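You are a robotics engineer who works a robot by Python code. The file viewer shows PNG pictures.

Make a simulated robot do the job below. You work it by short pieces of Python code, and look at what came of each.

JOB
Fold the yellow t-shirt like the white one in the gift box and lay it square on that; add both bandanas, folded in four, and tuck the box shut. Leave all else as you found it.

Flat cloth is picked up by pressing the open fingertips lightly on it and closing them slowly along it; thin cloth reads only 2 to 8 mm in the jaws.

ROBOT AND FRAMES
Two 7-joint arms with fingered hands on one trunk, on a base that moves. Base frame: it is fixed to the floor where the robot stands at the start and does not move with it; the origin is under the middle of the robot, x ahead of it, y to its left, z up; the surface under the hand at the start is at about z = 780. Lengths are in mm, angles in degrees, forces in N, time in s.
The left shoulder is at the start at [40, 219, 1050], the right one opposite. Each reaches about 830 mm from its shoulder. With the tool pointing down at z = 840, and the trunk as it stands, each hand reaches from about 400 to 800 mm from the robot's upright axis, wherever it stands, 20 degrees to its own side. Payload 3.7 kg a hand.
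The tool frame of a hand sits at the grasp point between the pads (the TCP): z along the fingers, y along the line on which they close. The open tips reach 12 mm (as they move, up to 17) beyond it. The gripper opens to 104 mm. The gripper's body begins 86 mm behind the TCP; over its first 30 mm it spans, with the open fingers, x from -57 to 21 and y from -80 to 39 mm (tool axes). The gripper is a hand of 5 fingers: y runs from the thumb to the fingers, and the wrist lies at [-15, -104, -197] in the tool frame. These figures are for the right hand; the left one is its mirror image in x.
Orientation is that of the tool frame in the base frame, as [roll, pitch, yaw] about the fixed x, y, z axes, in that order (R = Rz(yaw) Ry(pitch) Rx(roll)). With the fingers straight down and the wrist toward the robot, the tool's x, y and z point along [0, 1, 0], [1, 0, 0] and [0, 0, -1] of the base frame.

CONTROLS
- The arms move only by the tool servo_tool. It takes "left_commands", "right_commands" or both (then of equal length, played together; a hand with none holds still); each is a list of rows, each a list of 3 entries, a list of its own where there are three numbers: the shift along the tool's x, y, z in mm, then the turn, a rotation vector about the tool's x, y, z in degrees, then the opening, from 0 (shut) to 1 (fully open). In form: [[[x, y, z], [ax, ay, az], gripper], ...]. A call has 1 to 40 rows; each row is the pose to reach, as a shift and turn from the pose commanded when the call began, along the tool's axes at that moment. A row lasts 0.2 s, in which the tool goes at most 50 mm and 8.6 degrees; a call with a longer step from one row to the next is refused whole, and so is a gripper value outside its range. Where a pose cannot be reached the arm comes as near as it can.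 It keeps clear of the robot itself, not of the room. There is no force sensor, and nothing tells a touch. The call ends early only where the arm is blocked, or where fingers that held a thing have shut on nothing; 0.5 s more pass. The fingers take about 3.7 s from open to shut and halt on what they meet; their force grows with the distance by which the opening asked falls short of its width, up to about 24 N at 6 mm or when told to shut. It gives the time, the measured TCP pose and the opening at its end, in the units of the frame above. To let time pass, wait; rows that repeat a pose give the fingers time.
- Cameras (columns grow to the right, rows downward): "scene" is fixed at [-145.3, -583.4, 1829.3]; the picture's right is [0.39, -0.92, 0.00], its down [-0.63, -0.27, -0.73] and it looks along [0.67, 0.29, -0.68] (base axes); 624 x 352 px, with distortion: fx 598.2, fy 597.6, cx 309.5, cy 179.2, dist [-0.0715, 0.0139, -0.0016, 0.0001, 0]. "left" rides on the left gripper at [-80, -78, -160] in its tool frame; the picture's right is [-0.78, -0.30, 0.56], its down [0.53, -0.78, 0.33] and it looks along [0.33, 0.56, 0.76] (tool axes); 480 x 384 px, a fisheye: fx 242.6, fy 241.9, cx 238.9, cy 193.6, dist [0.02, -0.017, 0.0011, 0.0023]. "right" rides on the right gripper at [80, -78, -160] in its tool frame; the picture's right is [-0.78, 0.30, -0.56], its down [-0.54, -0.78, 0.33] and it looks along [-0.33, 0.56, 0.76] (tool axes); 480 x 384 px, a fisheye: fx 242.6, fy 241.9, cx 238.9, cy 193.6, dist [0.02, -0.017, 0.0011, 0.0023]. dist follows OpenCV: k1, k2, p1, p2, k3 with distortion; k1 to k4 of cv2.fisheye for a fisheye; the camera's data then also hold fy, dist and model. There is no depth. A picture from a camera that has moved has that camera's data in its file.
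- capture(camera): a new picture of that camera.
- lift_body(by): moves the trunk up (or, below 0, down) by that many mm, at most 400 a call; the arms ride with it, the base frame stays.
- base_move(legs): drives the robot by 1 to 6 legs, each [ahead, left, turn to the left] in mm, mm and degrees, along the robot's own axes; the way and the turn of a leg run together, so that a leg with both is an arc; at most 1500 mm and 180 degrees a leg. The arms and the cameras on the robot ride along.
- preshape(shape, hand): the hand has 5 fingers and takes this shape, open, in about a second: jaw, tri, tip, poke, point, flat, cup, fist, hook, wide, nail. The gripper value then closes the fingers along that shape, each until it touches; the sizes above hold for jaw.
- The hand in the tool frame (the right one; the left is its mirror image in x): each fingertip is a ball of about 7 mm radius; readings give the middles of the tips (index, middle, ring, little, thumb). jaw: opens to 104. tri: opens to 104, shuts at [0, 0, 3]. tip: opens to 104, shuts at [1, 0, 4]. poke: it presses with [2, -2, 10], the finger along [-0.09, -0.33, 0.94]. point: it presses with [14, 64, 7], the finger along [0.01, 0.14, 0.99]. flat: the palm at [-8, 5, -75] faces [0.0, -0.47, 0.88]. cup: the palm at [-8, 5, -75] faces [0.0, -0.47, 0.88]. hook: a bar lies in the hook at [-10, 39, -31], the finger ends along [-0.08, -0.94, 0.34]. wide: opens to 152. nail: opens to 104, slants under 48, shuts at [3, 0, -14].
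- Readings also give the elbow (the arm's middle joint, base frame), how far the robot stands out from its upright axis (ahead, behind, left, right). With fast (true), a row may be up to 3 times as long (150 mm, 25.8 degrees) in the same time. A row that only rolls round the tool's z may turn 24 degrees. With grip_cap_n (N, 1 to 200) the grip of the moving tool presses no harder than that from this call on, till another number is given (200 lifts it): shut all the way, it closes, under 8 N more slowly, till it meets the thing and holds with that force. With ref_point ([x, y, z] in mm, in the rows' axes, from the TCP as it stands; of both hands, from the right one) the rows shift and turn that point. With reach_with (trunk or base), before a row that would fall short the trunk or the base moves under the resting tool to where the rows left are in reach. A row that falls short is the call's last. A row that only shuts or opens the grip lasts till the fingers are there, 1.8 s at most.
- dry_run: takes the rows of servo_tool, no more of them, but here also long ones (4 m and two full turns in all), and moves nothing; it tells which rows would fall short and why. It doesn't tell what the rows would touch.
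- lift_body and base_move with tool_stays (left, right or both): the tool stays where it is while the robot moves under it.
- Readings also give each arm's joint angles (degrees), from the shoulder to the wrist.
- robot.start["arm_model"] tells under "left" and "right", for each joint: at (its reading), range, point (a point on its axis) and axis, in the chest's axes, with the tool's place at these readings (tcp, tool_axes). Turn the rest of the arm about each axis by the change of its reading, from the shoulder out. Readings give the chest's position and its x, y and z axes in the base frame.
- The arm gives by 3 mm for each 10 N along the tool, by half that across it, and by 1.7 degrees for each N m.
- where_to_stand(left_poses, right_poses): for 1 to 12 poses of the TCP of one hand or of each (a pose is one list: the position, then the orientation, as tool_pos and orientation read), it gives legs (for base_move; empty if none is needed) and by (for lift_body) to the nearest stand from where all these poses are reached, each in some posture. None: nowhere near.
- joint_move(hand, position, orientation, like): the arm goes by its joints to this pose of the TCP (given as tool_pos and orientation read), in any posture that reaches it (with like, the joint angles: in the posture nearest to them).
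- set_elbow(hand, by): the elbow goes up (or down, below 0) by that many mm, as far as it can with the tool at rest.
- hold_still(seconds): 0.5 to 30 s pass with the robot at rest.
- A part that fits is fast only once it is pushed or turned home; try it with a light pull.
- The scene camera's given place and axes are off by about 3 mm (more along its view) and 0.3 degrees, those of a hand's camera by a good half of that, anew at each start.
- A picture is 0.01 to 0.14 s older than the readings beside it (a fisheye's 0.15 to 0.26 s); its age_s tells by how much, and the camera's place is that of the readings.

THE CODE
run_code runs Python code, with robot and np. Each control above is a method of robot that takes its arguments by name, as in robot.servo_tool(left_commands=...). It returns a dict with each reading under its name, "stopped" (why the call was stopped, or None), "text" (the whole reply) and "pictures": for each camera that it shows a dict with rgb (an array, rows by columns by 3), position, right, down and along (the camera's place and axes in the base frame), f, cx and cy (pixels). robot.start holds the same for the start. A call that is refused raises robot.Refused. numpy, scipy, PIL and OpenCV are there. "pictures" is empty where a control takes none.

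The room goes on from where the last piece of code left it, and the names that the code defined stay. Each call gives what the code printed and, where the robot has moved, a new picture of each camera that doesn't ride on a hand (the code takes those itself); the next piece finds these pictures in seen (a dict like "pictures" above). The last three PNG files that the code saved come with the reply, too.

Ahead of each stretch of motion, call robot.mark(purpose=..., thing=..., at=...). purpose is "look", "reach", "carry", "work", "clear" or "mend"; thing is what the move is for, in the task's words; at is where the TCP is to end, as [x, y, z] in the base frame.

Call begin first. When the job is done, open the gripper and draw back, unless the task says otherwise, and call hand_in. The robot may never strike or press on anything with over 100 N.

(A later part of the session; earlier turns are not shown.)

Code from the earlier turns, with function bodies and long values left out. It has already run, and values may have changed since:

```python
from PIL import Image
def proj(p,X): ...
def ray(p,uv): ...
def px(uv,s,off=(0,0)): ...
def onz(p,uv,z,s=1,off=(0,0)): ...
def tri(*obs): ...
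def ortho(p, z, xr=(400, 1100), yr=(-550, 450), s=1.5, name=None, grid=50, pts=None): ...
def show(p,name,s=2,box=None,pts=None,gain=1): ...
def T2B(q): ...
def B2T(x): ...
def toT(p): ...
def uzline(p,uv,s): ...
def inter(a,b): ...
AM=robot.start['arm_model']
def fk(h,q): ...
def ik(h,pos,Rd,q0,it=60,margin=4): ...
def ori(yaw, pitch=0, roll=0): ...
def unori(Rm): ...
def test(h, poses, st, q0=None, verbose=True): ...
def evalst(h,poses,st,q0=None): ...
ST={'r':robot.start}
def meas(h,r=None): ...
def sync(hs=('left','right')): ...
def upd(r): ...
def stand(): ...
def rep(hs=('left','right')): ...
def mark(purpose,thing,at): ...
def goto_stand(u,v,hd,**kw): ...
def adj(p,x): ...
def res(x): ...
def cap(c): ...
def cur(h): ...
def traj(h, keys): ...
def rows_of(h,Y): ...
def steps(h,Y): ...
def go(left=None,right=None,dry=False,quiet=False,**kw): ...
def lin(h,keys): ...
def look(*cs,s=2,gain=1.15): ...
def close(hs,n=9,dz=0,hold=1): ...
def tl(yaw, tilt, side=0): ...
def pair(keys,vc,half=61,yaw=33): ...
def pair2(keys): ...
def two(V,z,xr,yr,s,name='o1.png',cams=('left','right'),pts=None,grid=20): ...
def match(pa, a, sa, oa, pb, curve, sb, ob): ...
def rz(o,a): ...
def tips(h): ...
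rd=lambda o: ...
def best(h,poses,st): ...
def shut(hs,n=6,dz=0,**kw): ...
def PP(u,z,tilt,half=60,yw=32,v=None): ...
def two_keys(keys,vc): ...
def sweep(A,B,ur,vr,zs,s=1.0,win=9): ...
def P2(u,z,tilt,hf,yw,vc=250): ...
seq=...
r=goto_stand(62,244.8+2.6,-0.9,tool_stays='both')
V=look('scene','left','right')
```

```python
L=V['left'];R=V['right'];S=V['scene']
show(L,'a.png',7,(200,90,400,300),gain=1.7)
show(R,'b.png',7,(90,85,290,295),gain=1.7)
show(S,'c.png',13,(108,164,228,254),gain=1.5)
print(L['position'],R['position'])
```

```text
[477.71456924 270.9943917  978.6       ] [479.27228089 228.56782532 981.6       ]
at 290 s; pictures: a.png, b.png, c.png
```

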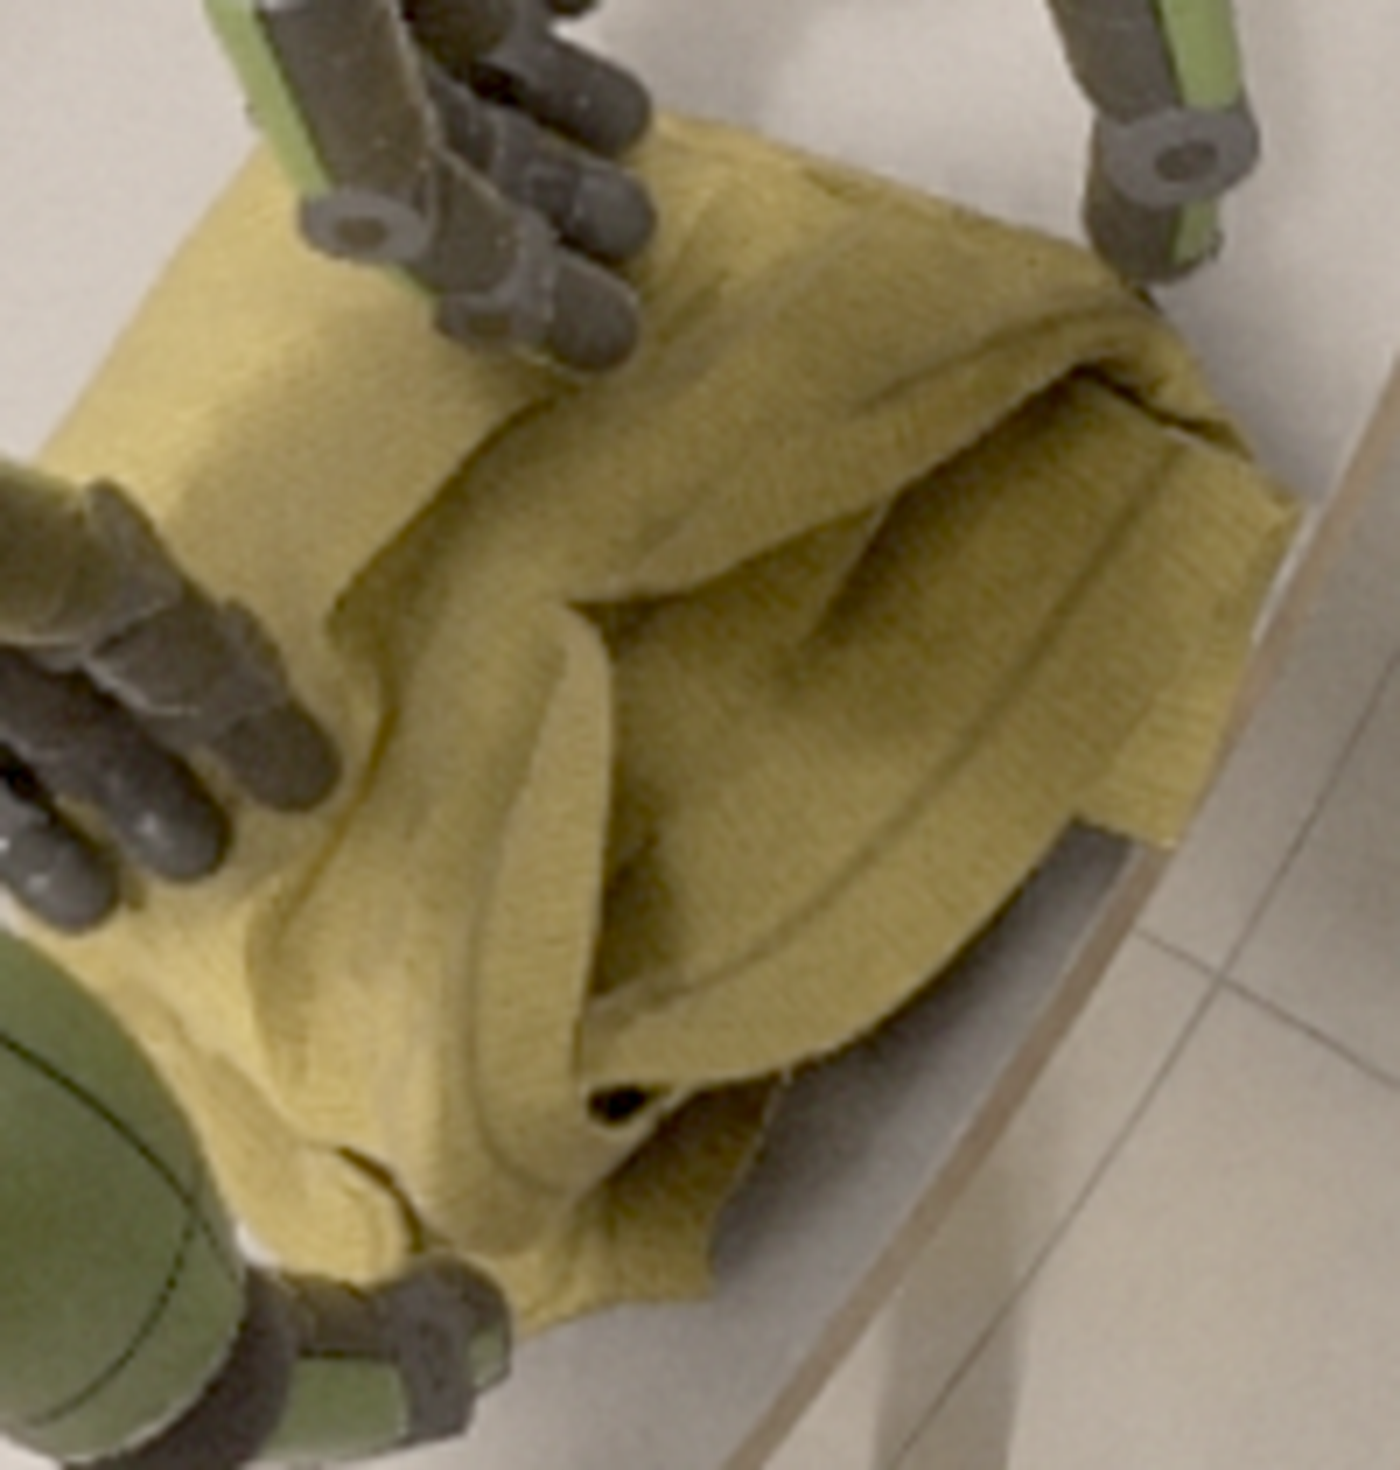

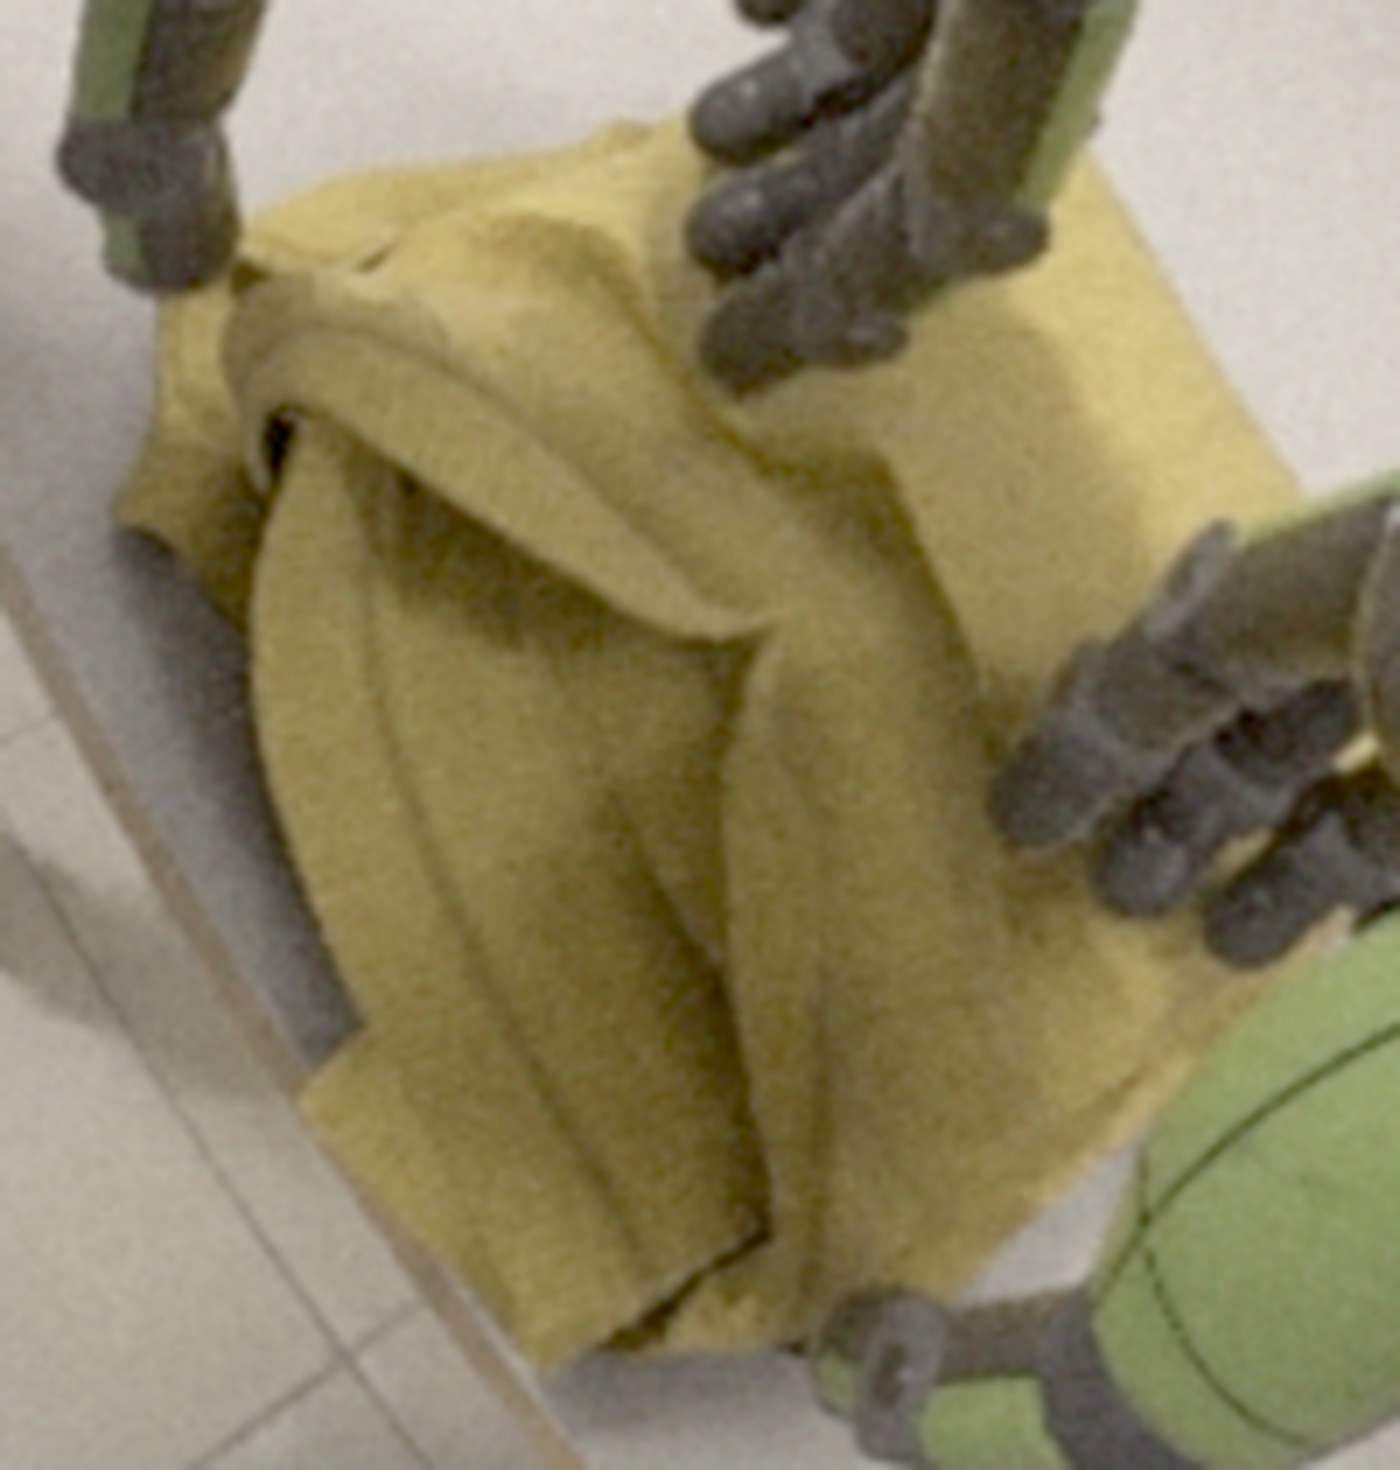

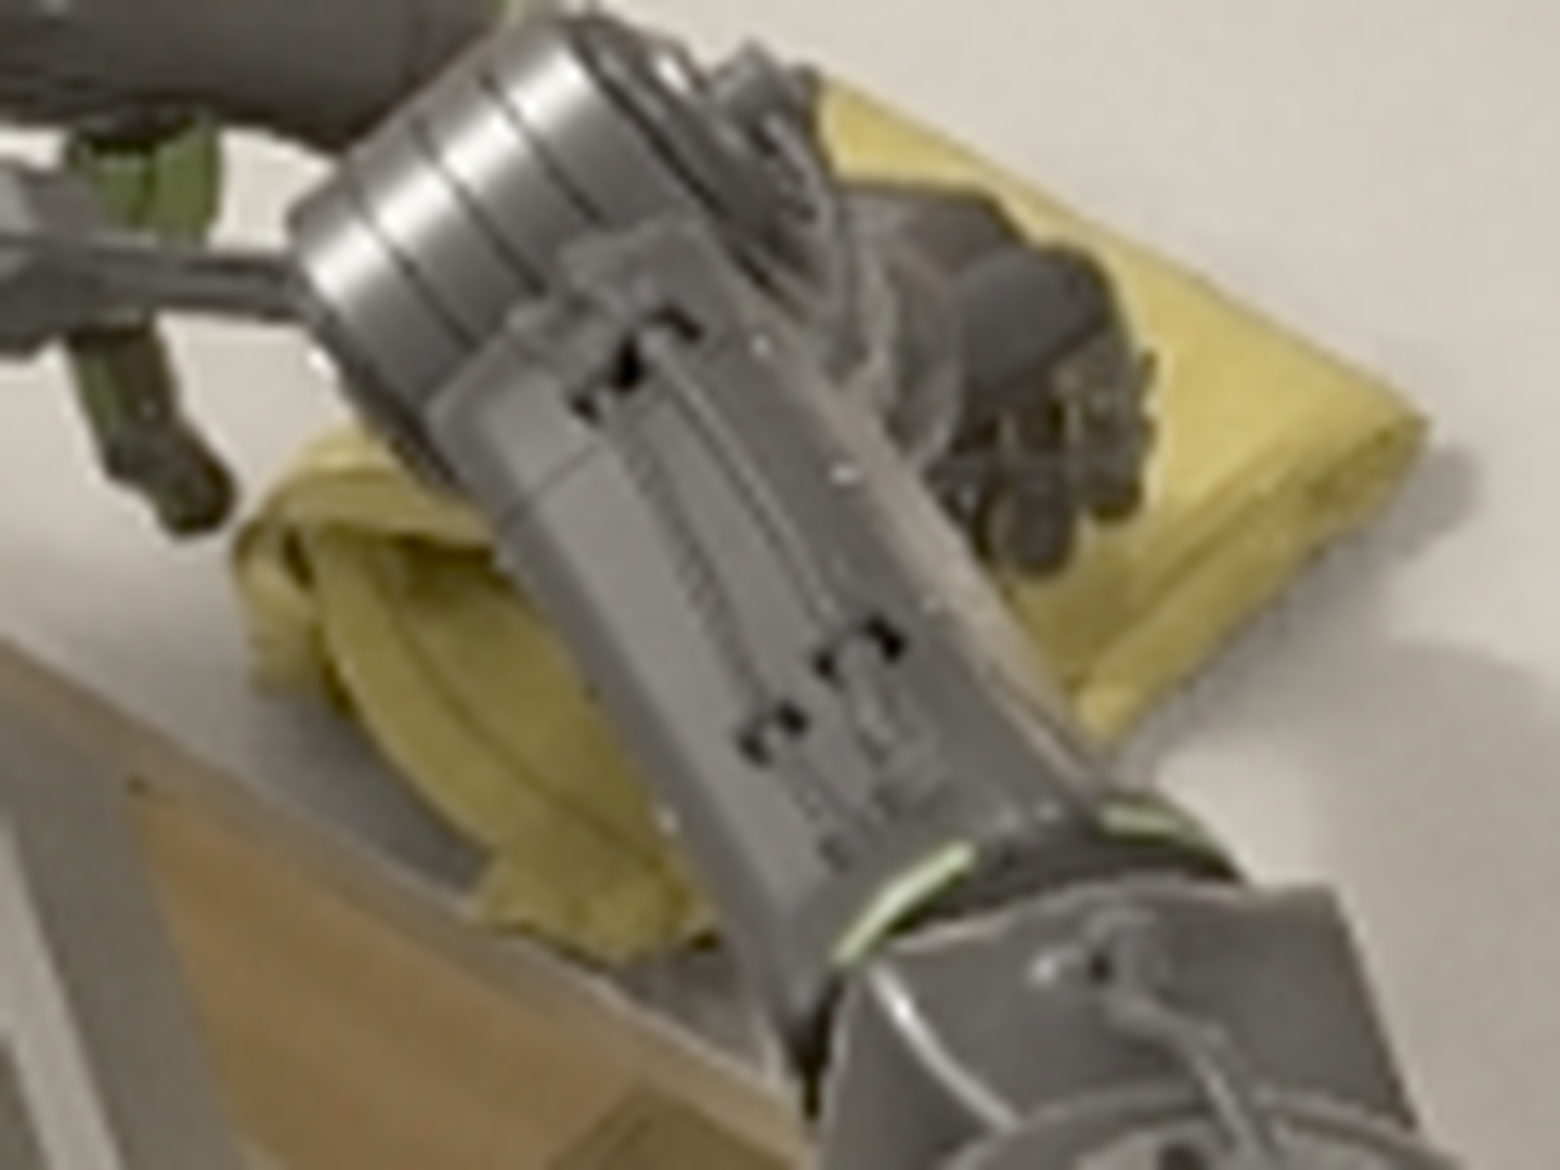

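```python
mark('work','yellow t-shirt',[551,195,805])
go(**two_keys([(2,578,838,0,.58,53,28),(4,558,834,0,.6,52,28),(7,549,805,0,.6,55,28)],248))
V=look('scene','left','right')
two(V,800,(460,740),(130,370),3.2,grid=20)
print(tips('left').round());print(tips('right').round())
```

```text
t 292.7 stopped None stand [ 6.3400e+01  2.4440e+02 -8.0000e-01  1.1505e+03]
  left [548.1 302.7 804.5] [-28.    0.2  -0. ] w 60.7 | meas-cmd [ 0.1 -0.3  0.5] q [ 68  37 -91 107  38 -57  56] elb [ 356.  636. 1052.]
  right [550.3 193.3 806.5] [28.   0.   0.1] w 62.7 | meas-cmd [0.3 0.3 0.5] q [ 65  34 -86 105  39 -60  51] elb [ 348. -137. 1036.]
  wall 29s
[[579. 280. 800.]
 [587. 294. 801.]
 [595. 309. 804.]
 [605. 322. 817.]
 [514. 321. 801.]]
[[581. 216. 803.]
 [589. 201. 802.]
 [597. 187. 806.]
 [606. 175. 818.]
 [516. 176. 803.]]
at 293 s; pictures: scene, left.png, right.png, o1.png
```

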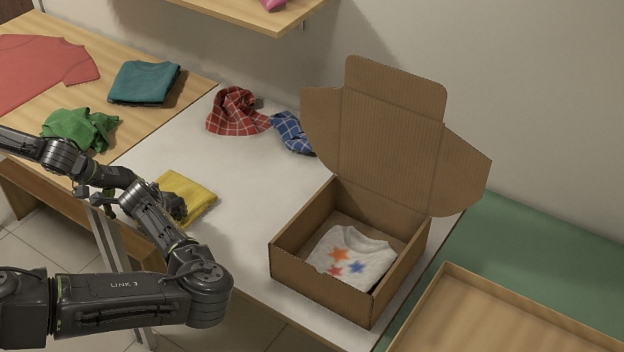

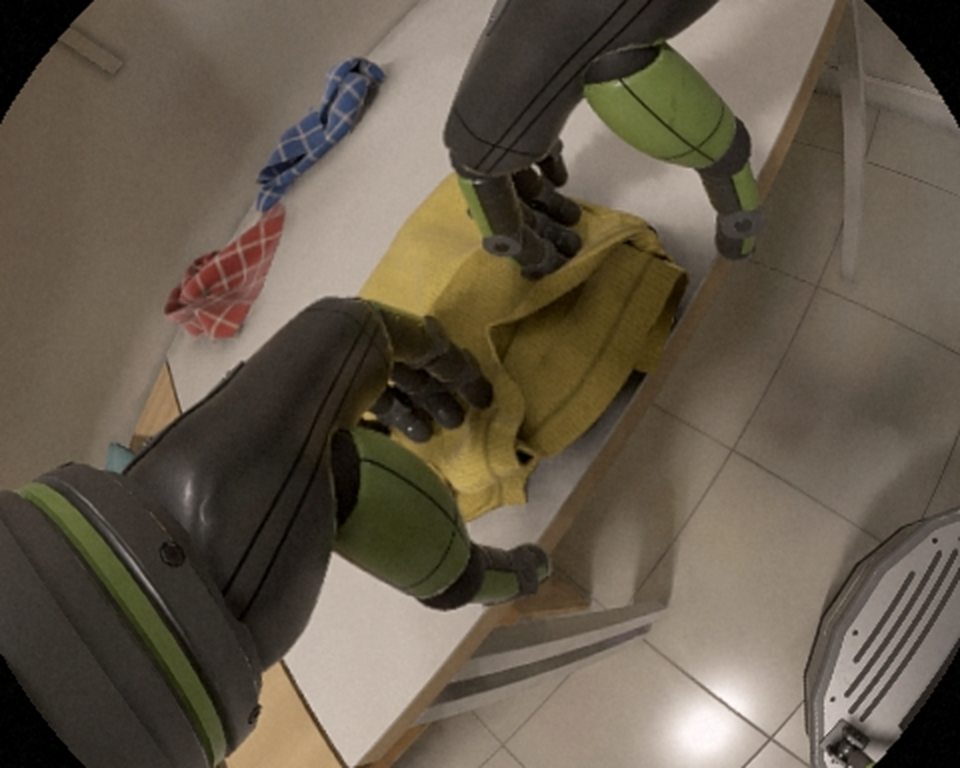

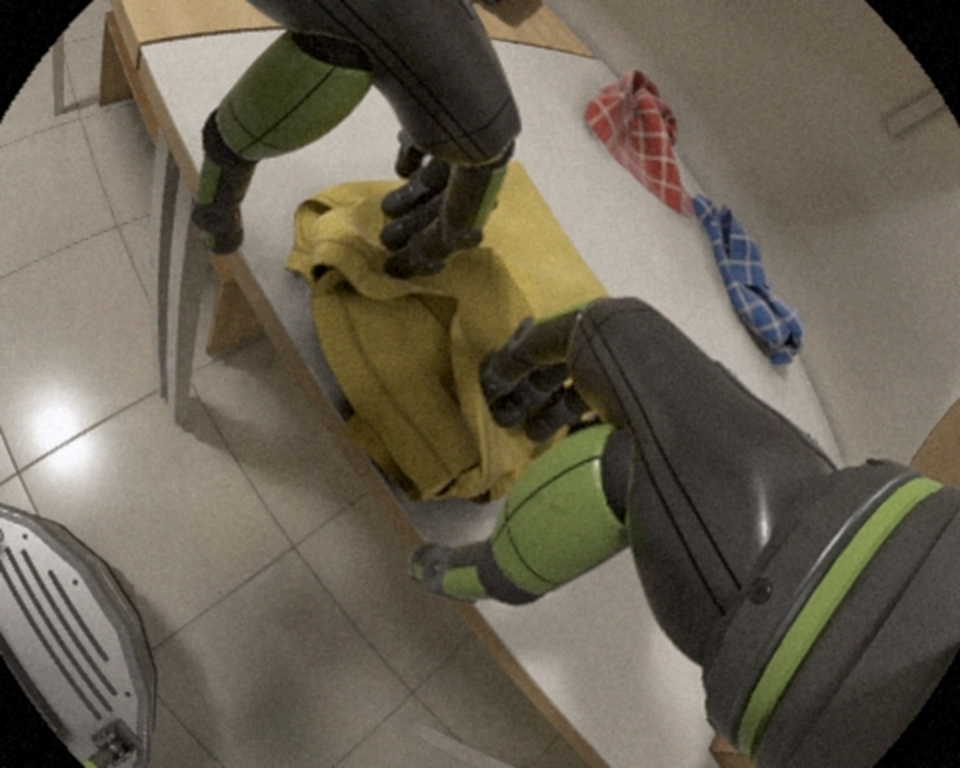

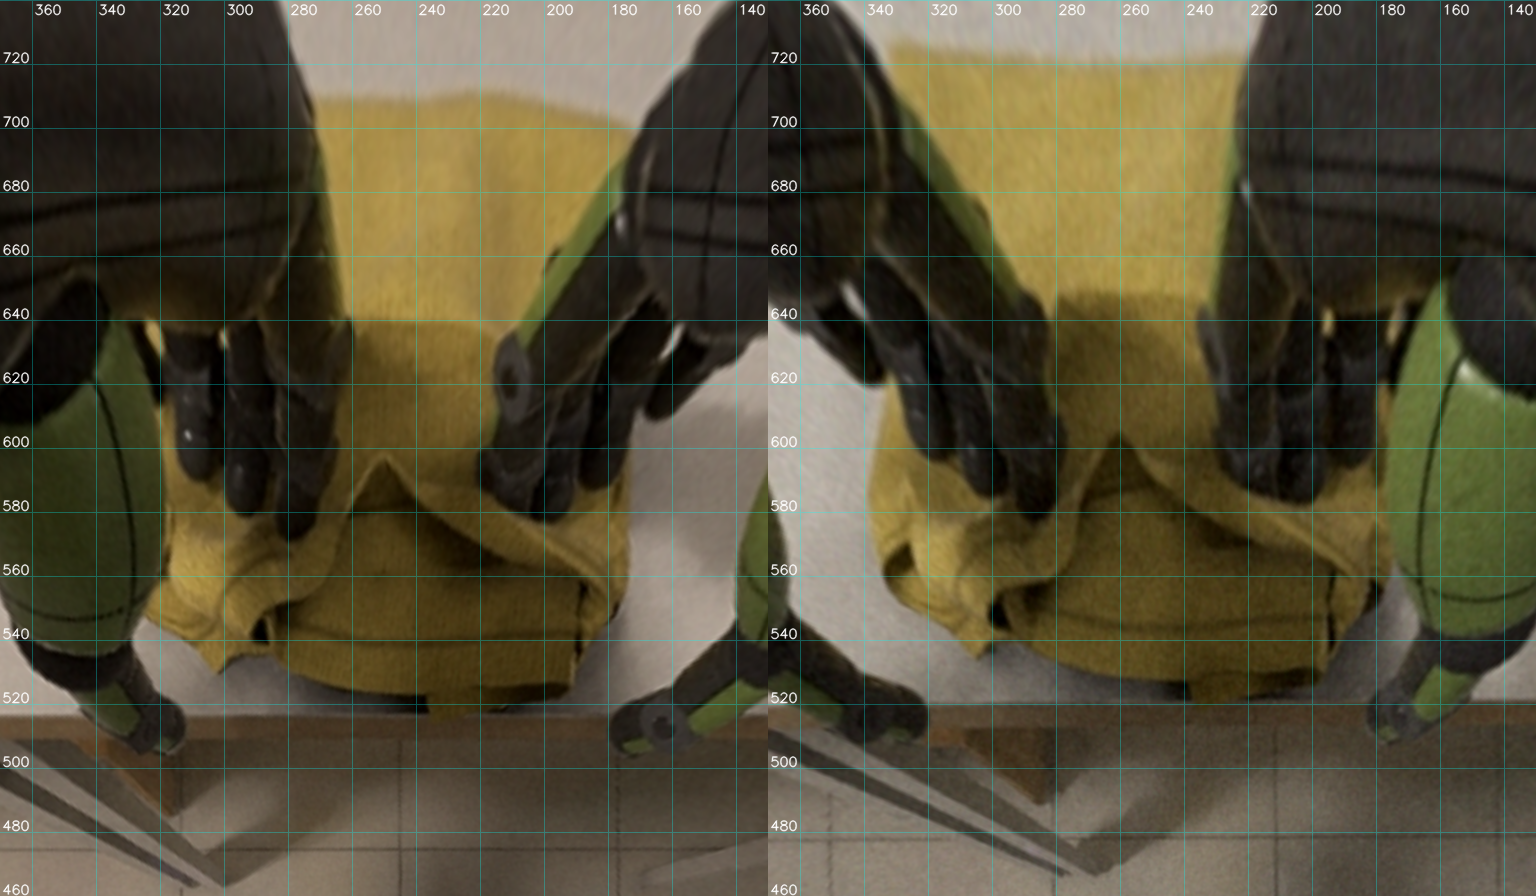

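```python
def fpose(h,F,yaw,pitch,g,roll=0):
    # TCP pose such that the point between index and middle tips is at F
    sx=1 if h=='right' else -1
    Rm=ori(yaw,pitch,roll); p=np.array(F,float)-Rm@np.array([-2.5*sx,7+52*g,3.5])
    return list(p)+[yaw,pitch,roll,g]
for h in ('left','right'):
    c=cur(h); sx=1 if h=='right' else -1
    print(h,c.round(1),(c[:3]+ori(*c[3:6])@np.array([-2.5*sx,7+52*.6,3.5])).round(1))
mark('work','yellow t-shirt',[495,191,805])
go(**two_keys([(3,522,804,0,.6,56,28),(6,495,804,0,.6,58,28)],248))
V=look('scene','left','right')
two(V,795,(420,700),(130,370),3.2,grid=20)
print(tips('left').round());print(tips('right').round())
```

```text
left [ 5.48e+02  3.03e+02  8.04e+02 -2.80e+01 -0.00e+00  0.00e+00  6.00e-01] [582.9 287.3 800.5]
right [ 5.50e+02  1.93e+02  8.06e+02  2.80e+01 -0.00e+00  0.00e+00  6.00e-01] [584.9 208.7 802.5]
t 294.3 stopped None stand [ 6.3400e+01  2.4440e+02 -8.0000e-01  1.1504e+03]
  left [493.5 305.8 803.1] [-28.    0.3  -0.1] w 60.7 | meas-cmd [-0.5 -0.2  0.1] q [ 66  40 -93 118  32 -62  63] elb [ 342.  651. 1046.]
  right [496.2 190.6 805. ] [27.9  0.   0.1] w 62.7 | meas-cmd [0.2 0.6 0. ] q [ 61  38 -87 116  33 -65  58] elb [ 331. -154. 1026.]
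  wall 23s
[[524. 283. 799.]
 [532. 297. 800.]
 [540. 312. 803.]
 [551. 325. 815.]
 [459. 324. 800.]]
[[527. 213. 801.]
 [535. 198. 801.]
 [543. 185. 804.]
 [552. 173. 816.]
 [462. 173. 802.]]
at 295 s; pictures: scene, left.png, right.png, o1.png
```

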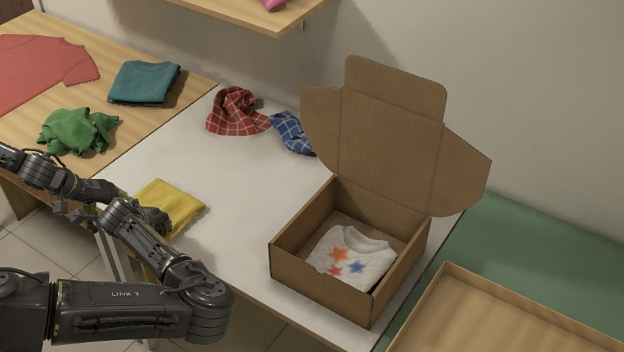

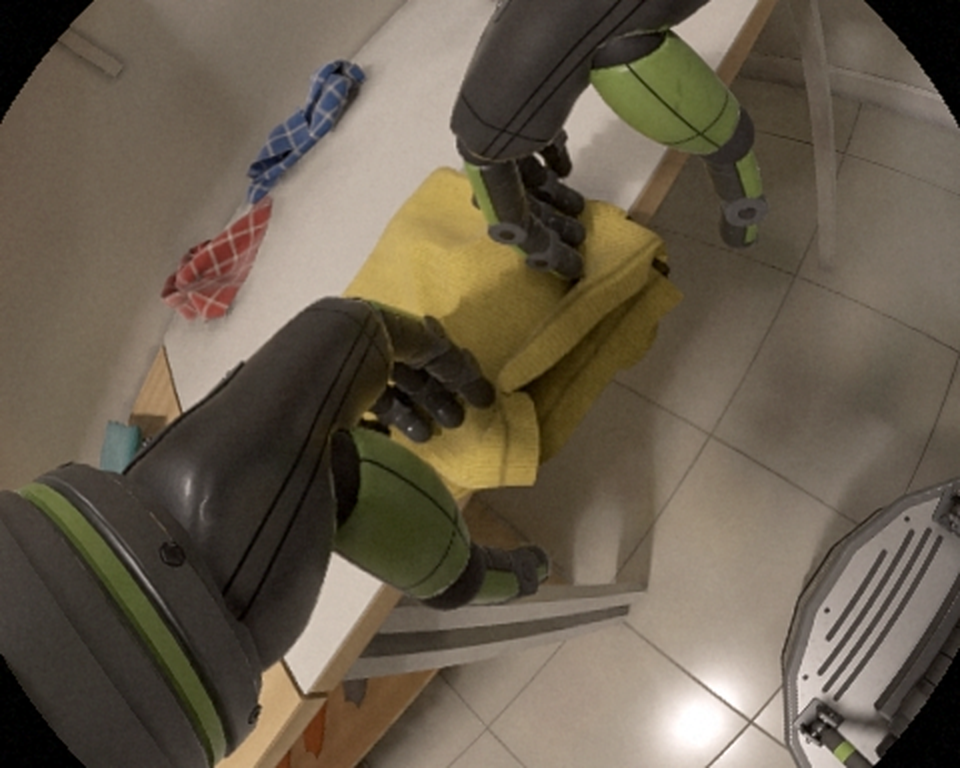

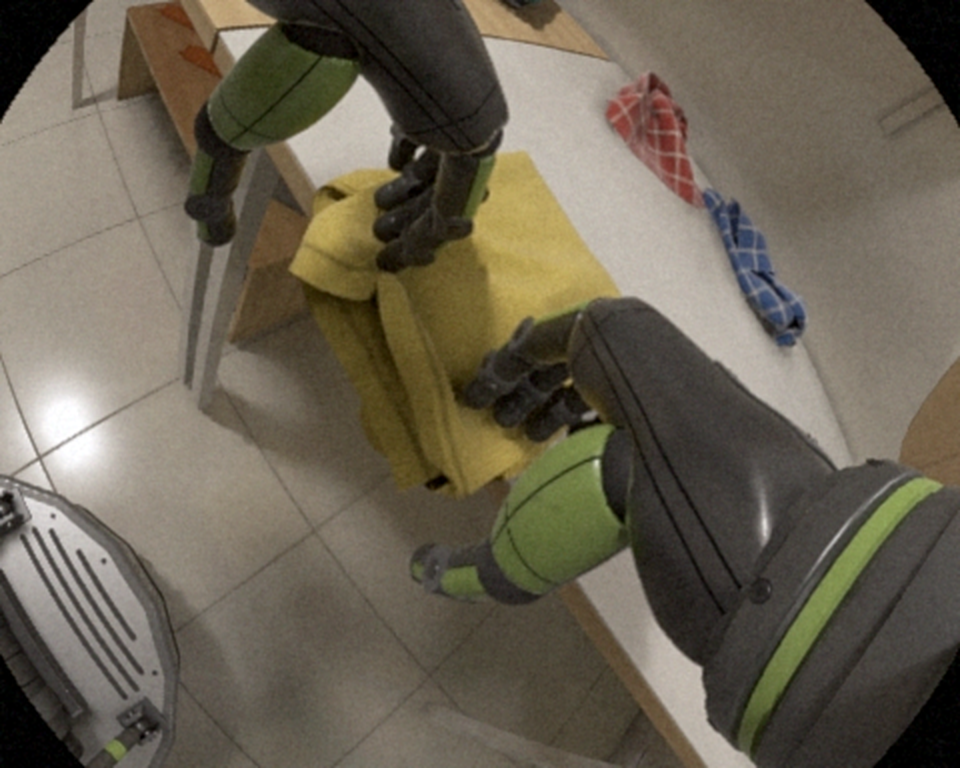

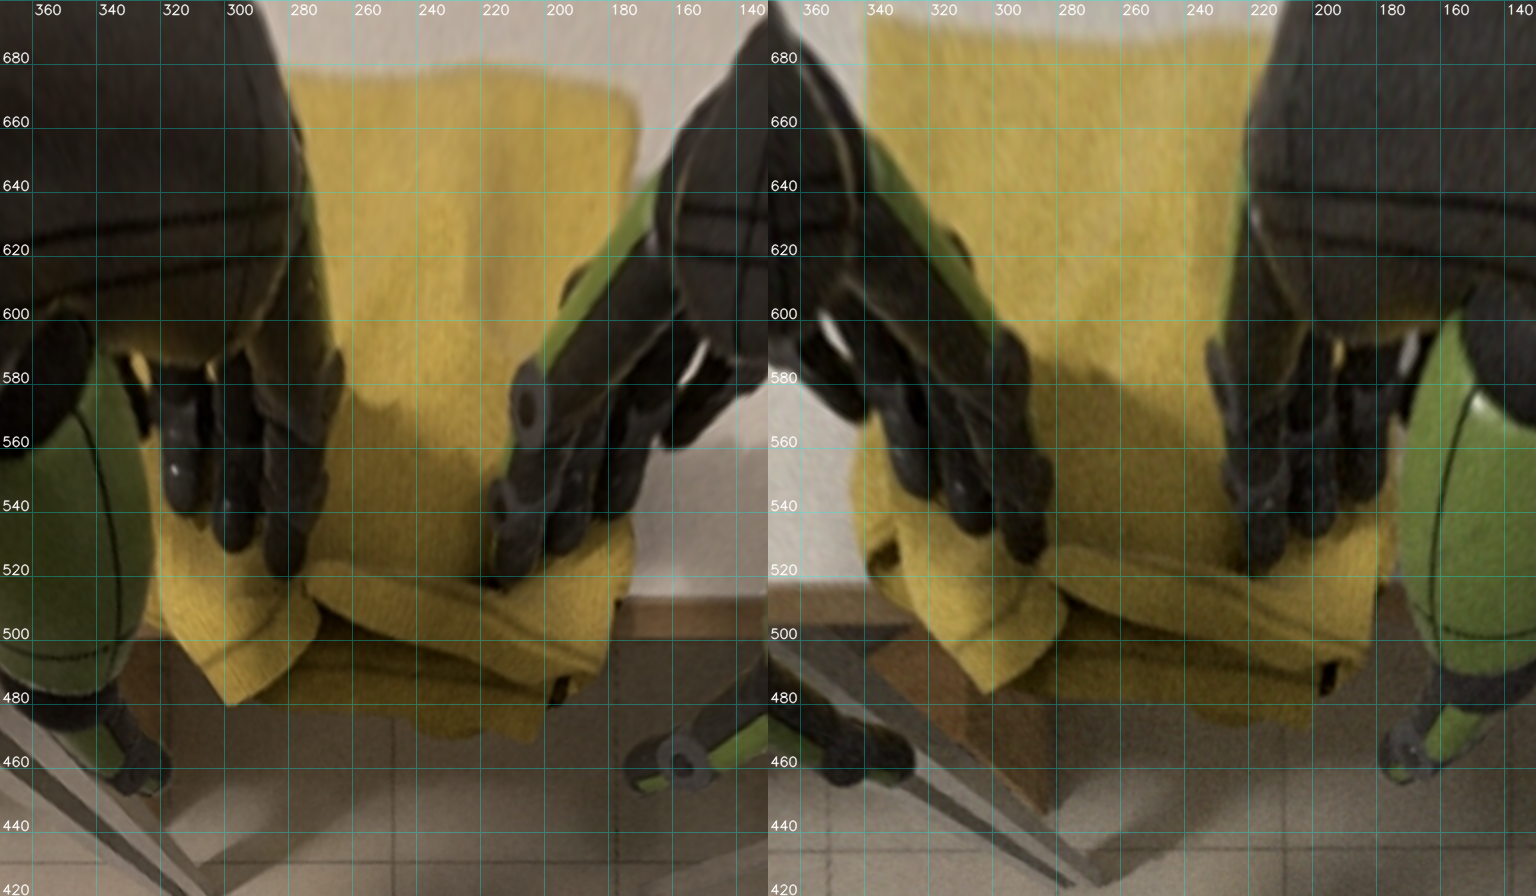

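```python
L0,R0_,S0=L,R,S
L=V['left'];R=V['right'];S=V['scene']
show(L,'a.png',7,(160,70,360,270),gain=1.7)
show(R,'b.png',7,(120,65,320,265),gain=1.7)
a=Image.fromarray(S0['rgb']).crop((115,160,230,270)).resize((805,770),Image.LANCZOS)
b=Image.fromarray(S['rgb']).crop((115,160,230,270)).resize((805,770),Image.LANCZOS)
Image.fromarray(np.hstack([np.array(a),np.array(b)])).save('c.png')
print(L['position'],R['position'])
```

```text
[387.13951755 272.41213988 962.7       ] [389.87074428 224.2025931  965.2       ]
at 295 s; pictures: a.png, b.png, c.png
```

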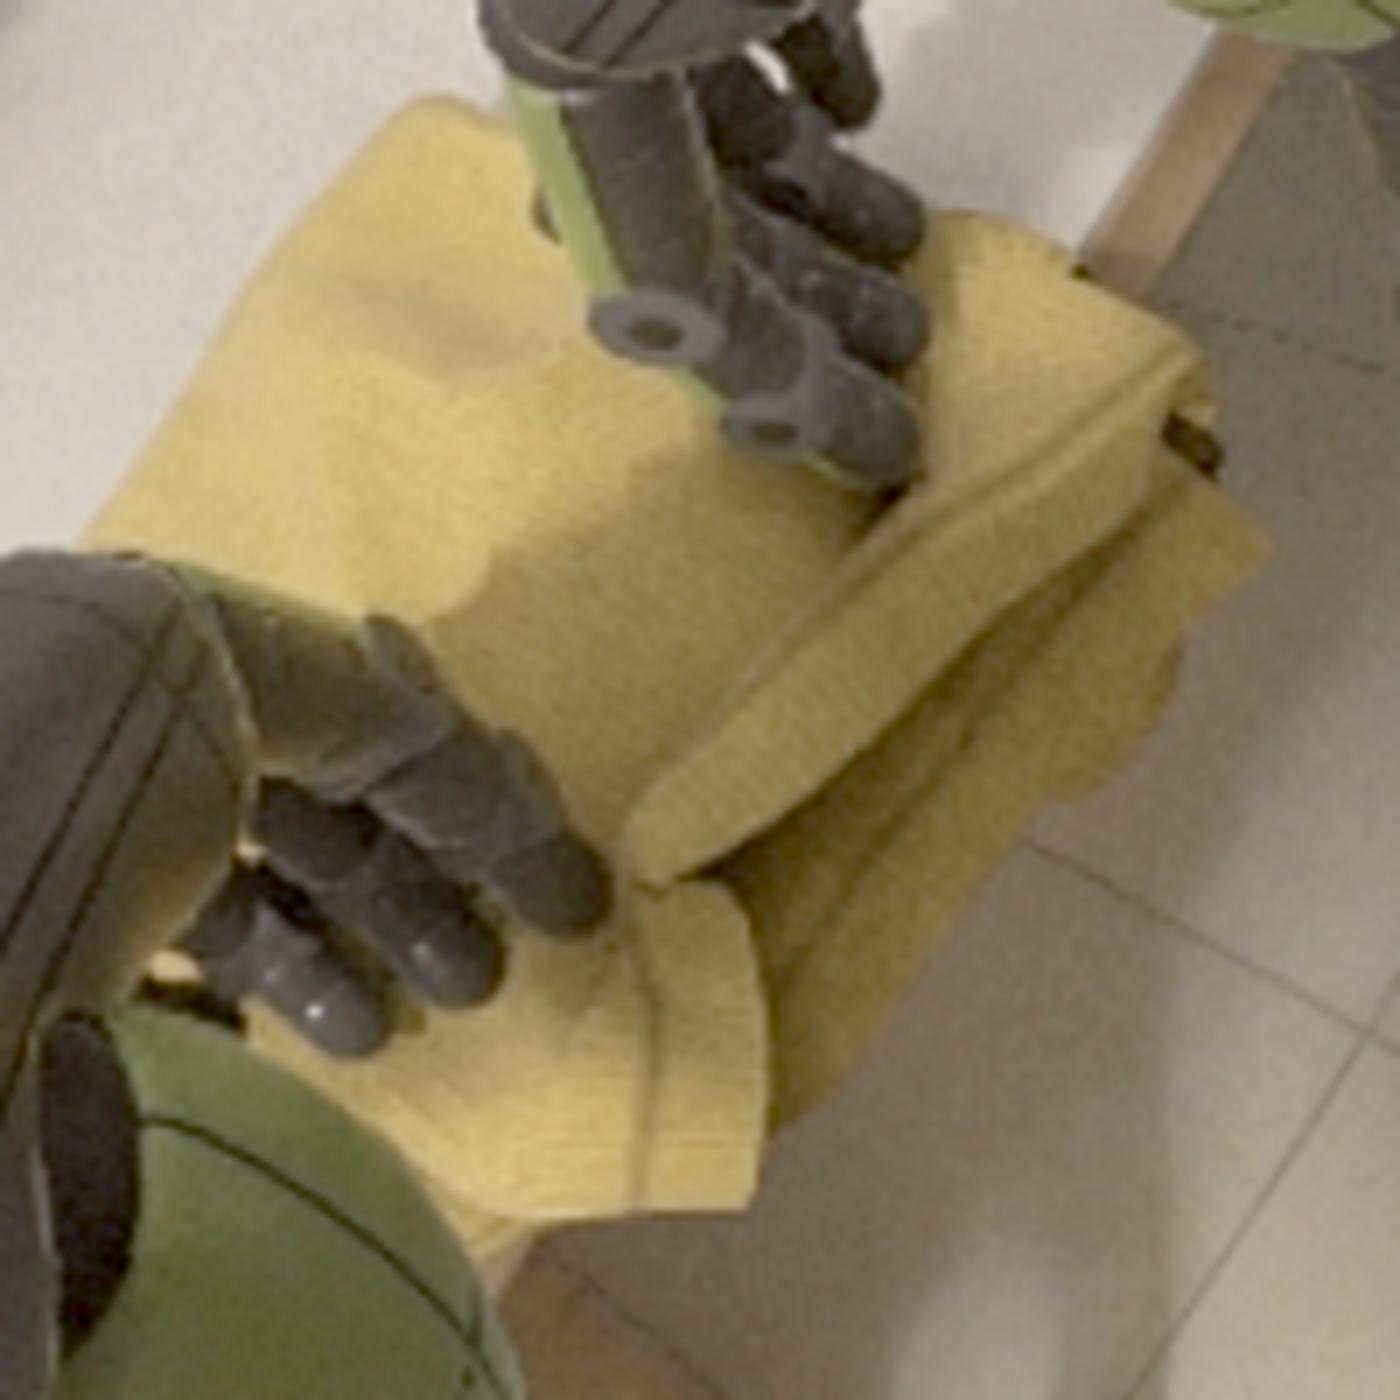

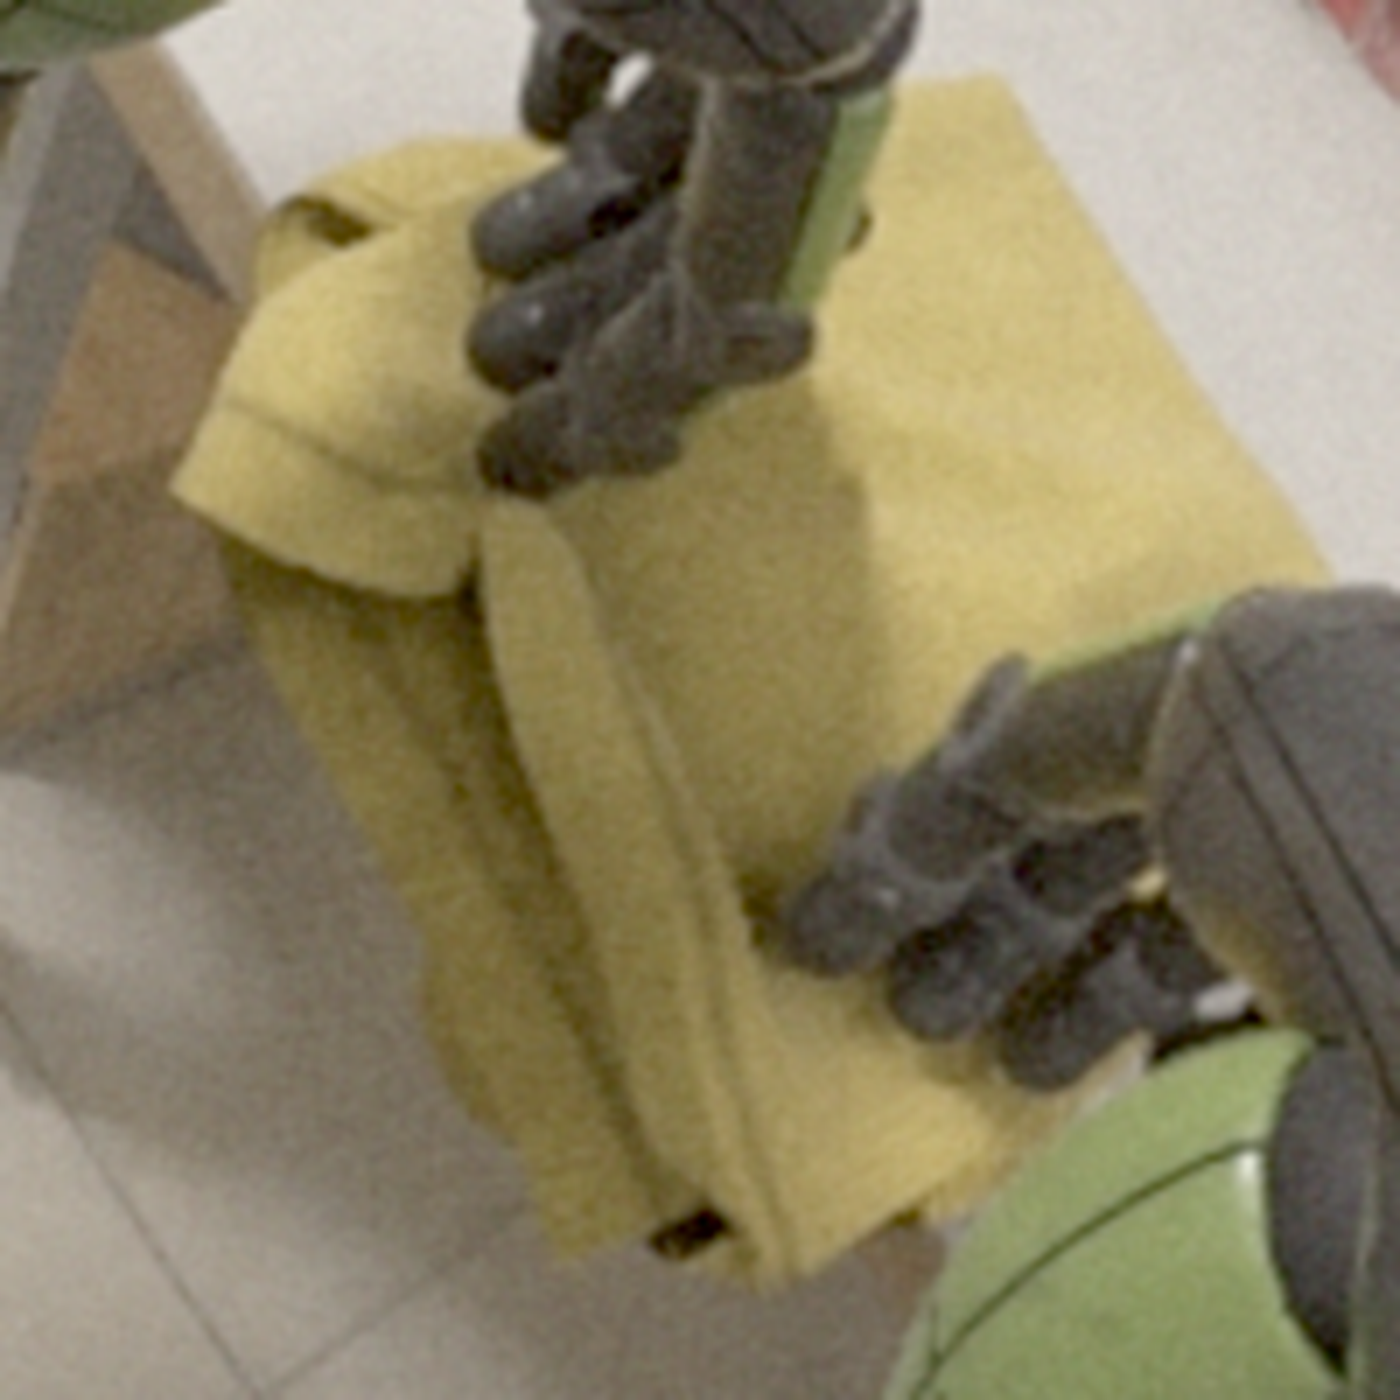

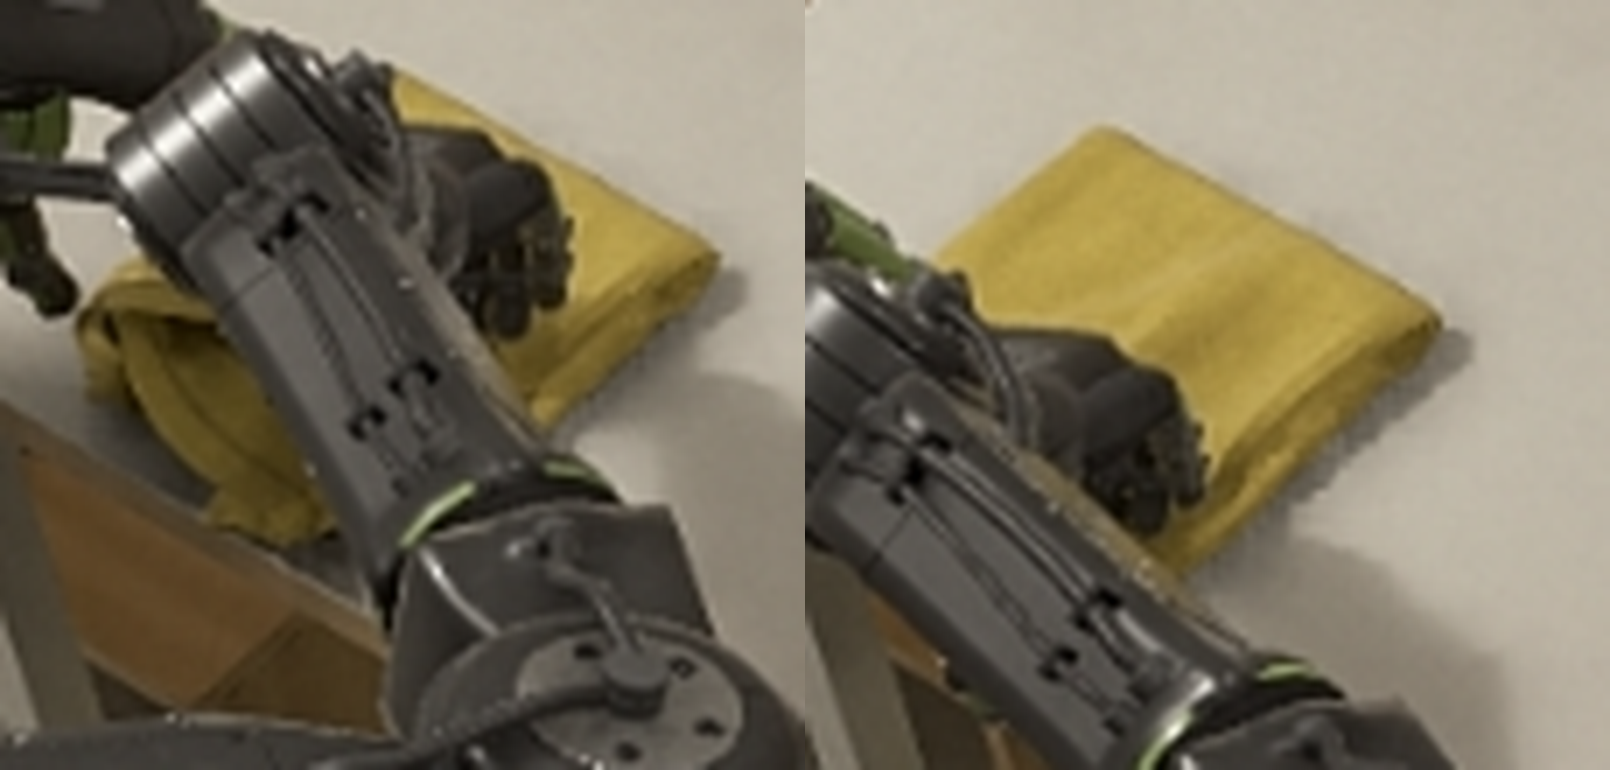

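```python
oa=(160,70);ob=(120,65)
for n,a,b in [('inner R',(1270,545),(555,1260)),('flap',(1040,800),(420,965)),('outer L corner',(750,1210),(175,490)),('outer kink',(650,890),(480,560))]:
    print(n,tri((L,a,7,oa),(R,b,7,ob)))
def FK(keys,vc):
    # keys: (row, u, half, z, yaw, pitch, g) of the fingertips
    return dict(left=[(n,fpose('left',(u-1,vc+hf,z-1),-yw,p,g)) for n,u,hf,z,yw,p,g in keys],right=[(n,fpose('right',(u+1,vc-hf,z+1),yw,p,g)) for n,u,hf,z,yw,p,g in keys])
K=FK([(3,524,43,815,28,10,.68),(11,504,48,816,25,60,.8)],248)
go(**K,dry=True);print(np.round(K['right'][-1][1]))
```

```text
inner R (array([472.2, 201.7, 790.6]), [1.6, 1.6])
flap (array([486.9, 239.3, 777. ]), [0.7, 0.7])
outer L corner (array([476.1, 297.5, 804.2]), [2.2, 2.2])
outer kink (array([507.7, 275. , 805.9]), [0.4, 0.4])
{'left': (np.float64(6.4), np.float64(8.1)), 'right': (np.float64(6.4), np.float64(8.1))}
every row is in reach
left fingertips at the last pose, as now bent (base frame): [[540.0, 195.0, 805.0], [550.0, 209.0, 805.0], [557.0, 225.0, 807.0], [558.0, 242.0, 816.0], [511.0, 223.0, 739.0]]
right fingertips at the last pose, as now bent (base frame): [[526.0, 112.0, 808.0], [531.0, 96.0, 808.0], [533.0, 79.0, 810.0], [526.0, 63.0, 818.0], [490.0, 97.0, 741.0]]
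[479. 191. 777.  25.  60.   0.   1.]
at 295 s; pictures: scene
```

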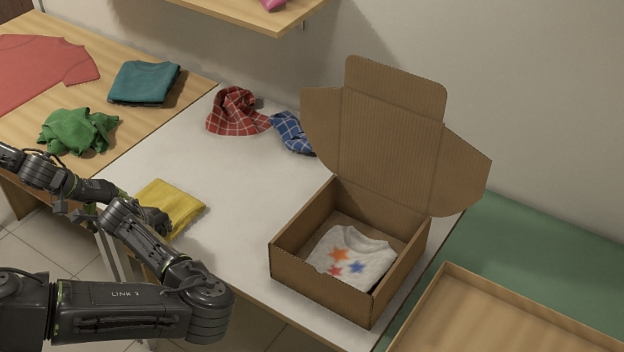

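```python
K=FK([(3,528,43,820,28,9,.68),(12,504,48,820,25,60,.8)],248)
mark('reach','yellow t-shirt',K['right'][-1][1])
go(**K)
V=look('scene','left','right')
print(tips('left').round());print(tips('right').round())
```

```text
t 298.2 stopped None stand [ 6.3400e+01  2.4440e+02 -8.0000e-01  1.1511e+03]
  left [477.4 304.6 778.5] [-25.   59.8  -0.2] w 81.2 | meas-cmd [ 0.2 -0.7 -0.2] q [ 24  42 -88 104 -87 -59 124] elb [213. 663. 926.]
  right [479.6 190.7 780.8] [25.2 60.   0. ] w 84.2 | meas-cmd [ 0.4 -0.   0.1] q [ 20  41 -81 104 -90 -53 124] elb [ 188. -166.  914.]
  wall 21s
[[499. 287. 819.]
 [507. 303. 818.]
 [512. 319. 820.]
 [506. 338. 828.]
 [458. 314. 735.]]
[[503. 208. 822.]
 [509. 193. 821.]
 [513. 177. 822.]
 [507. 157. 828.]
 [459. 181. 736.]]
at 298 s; pictures: scene, scene_z.png, left.png, right.png
```

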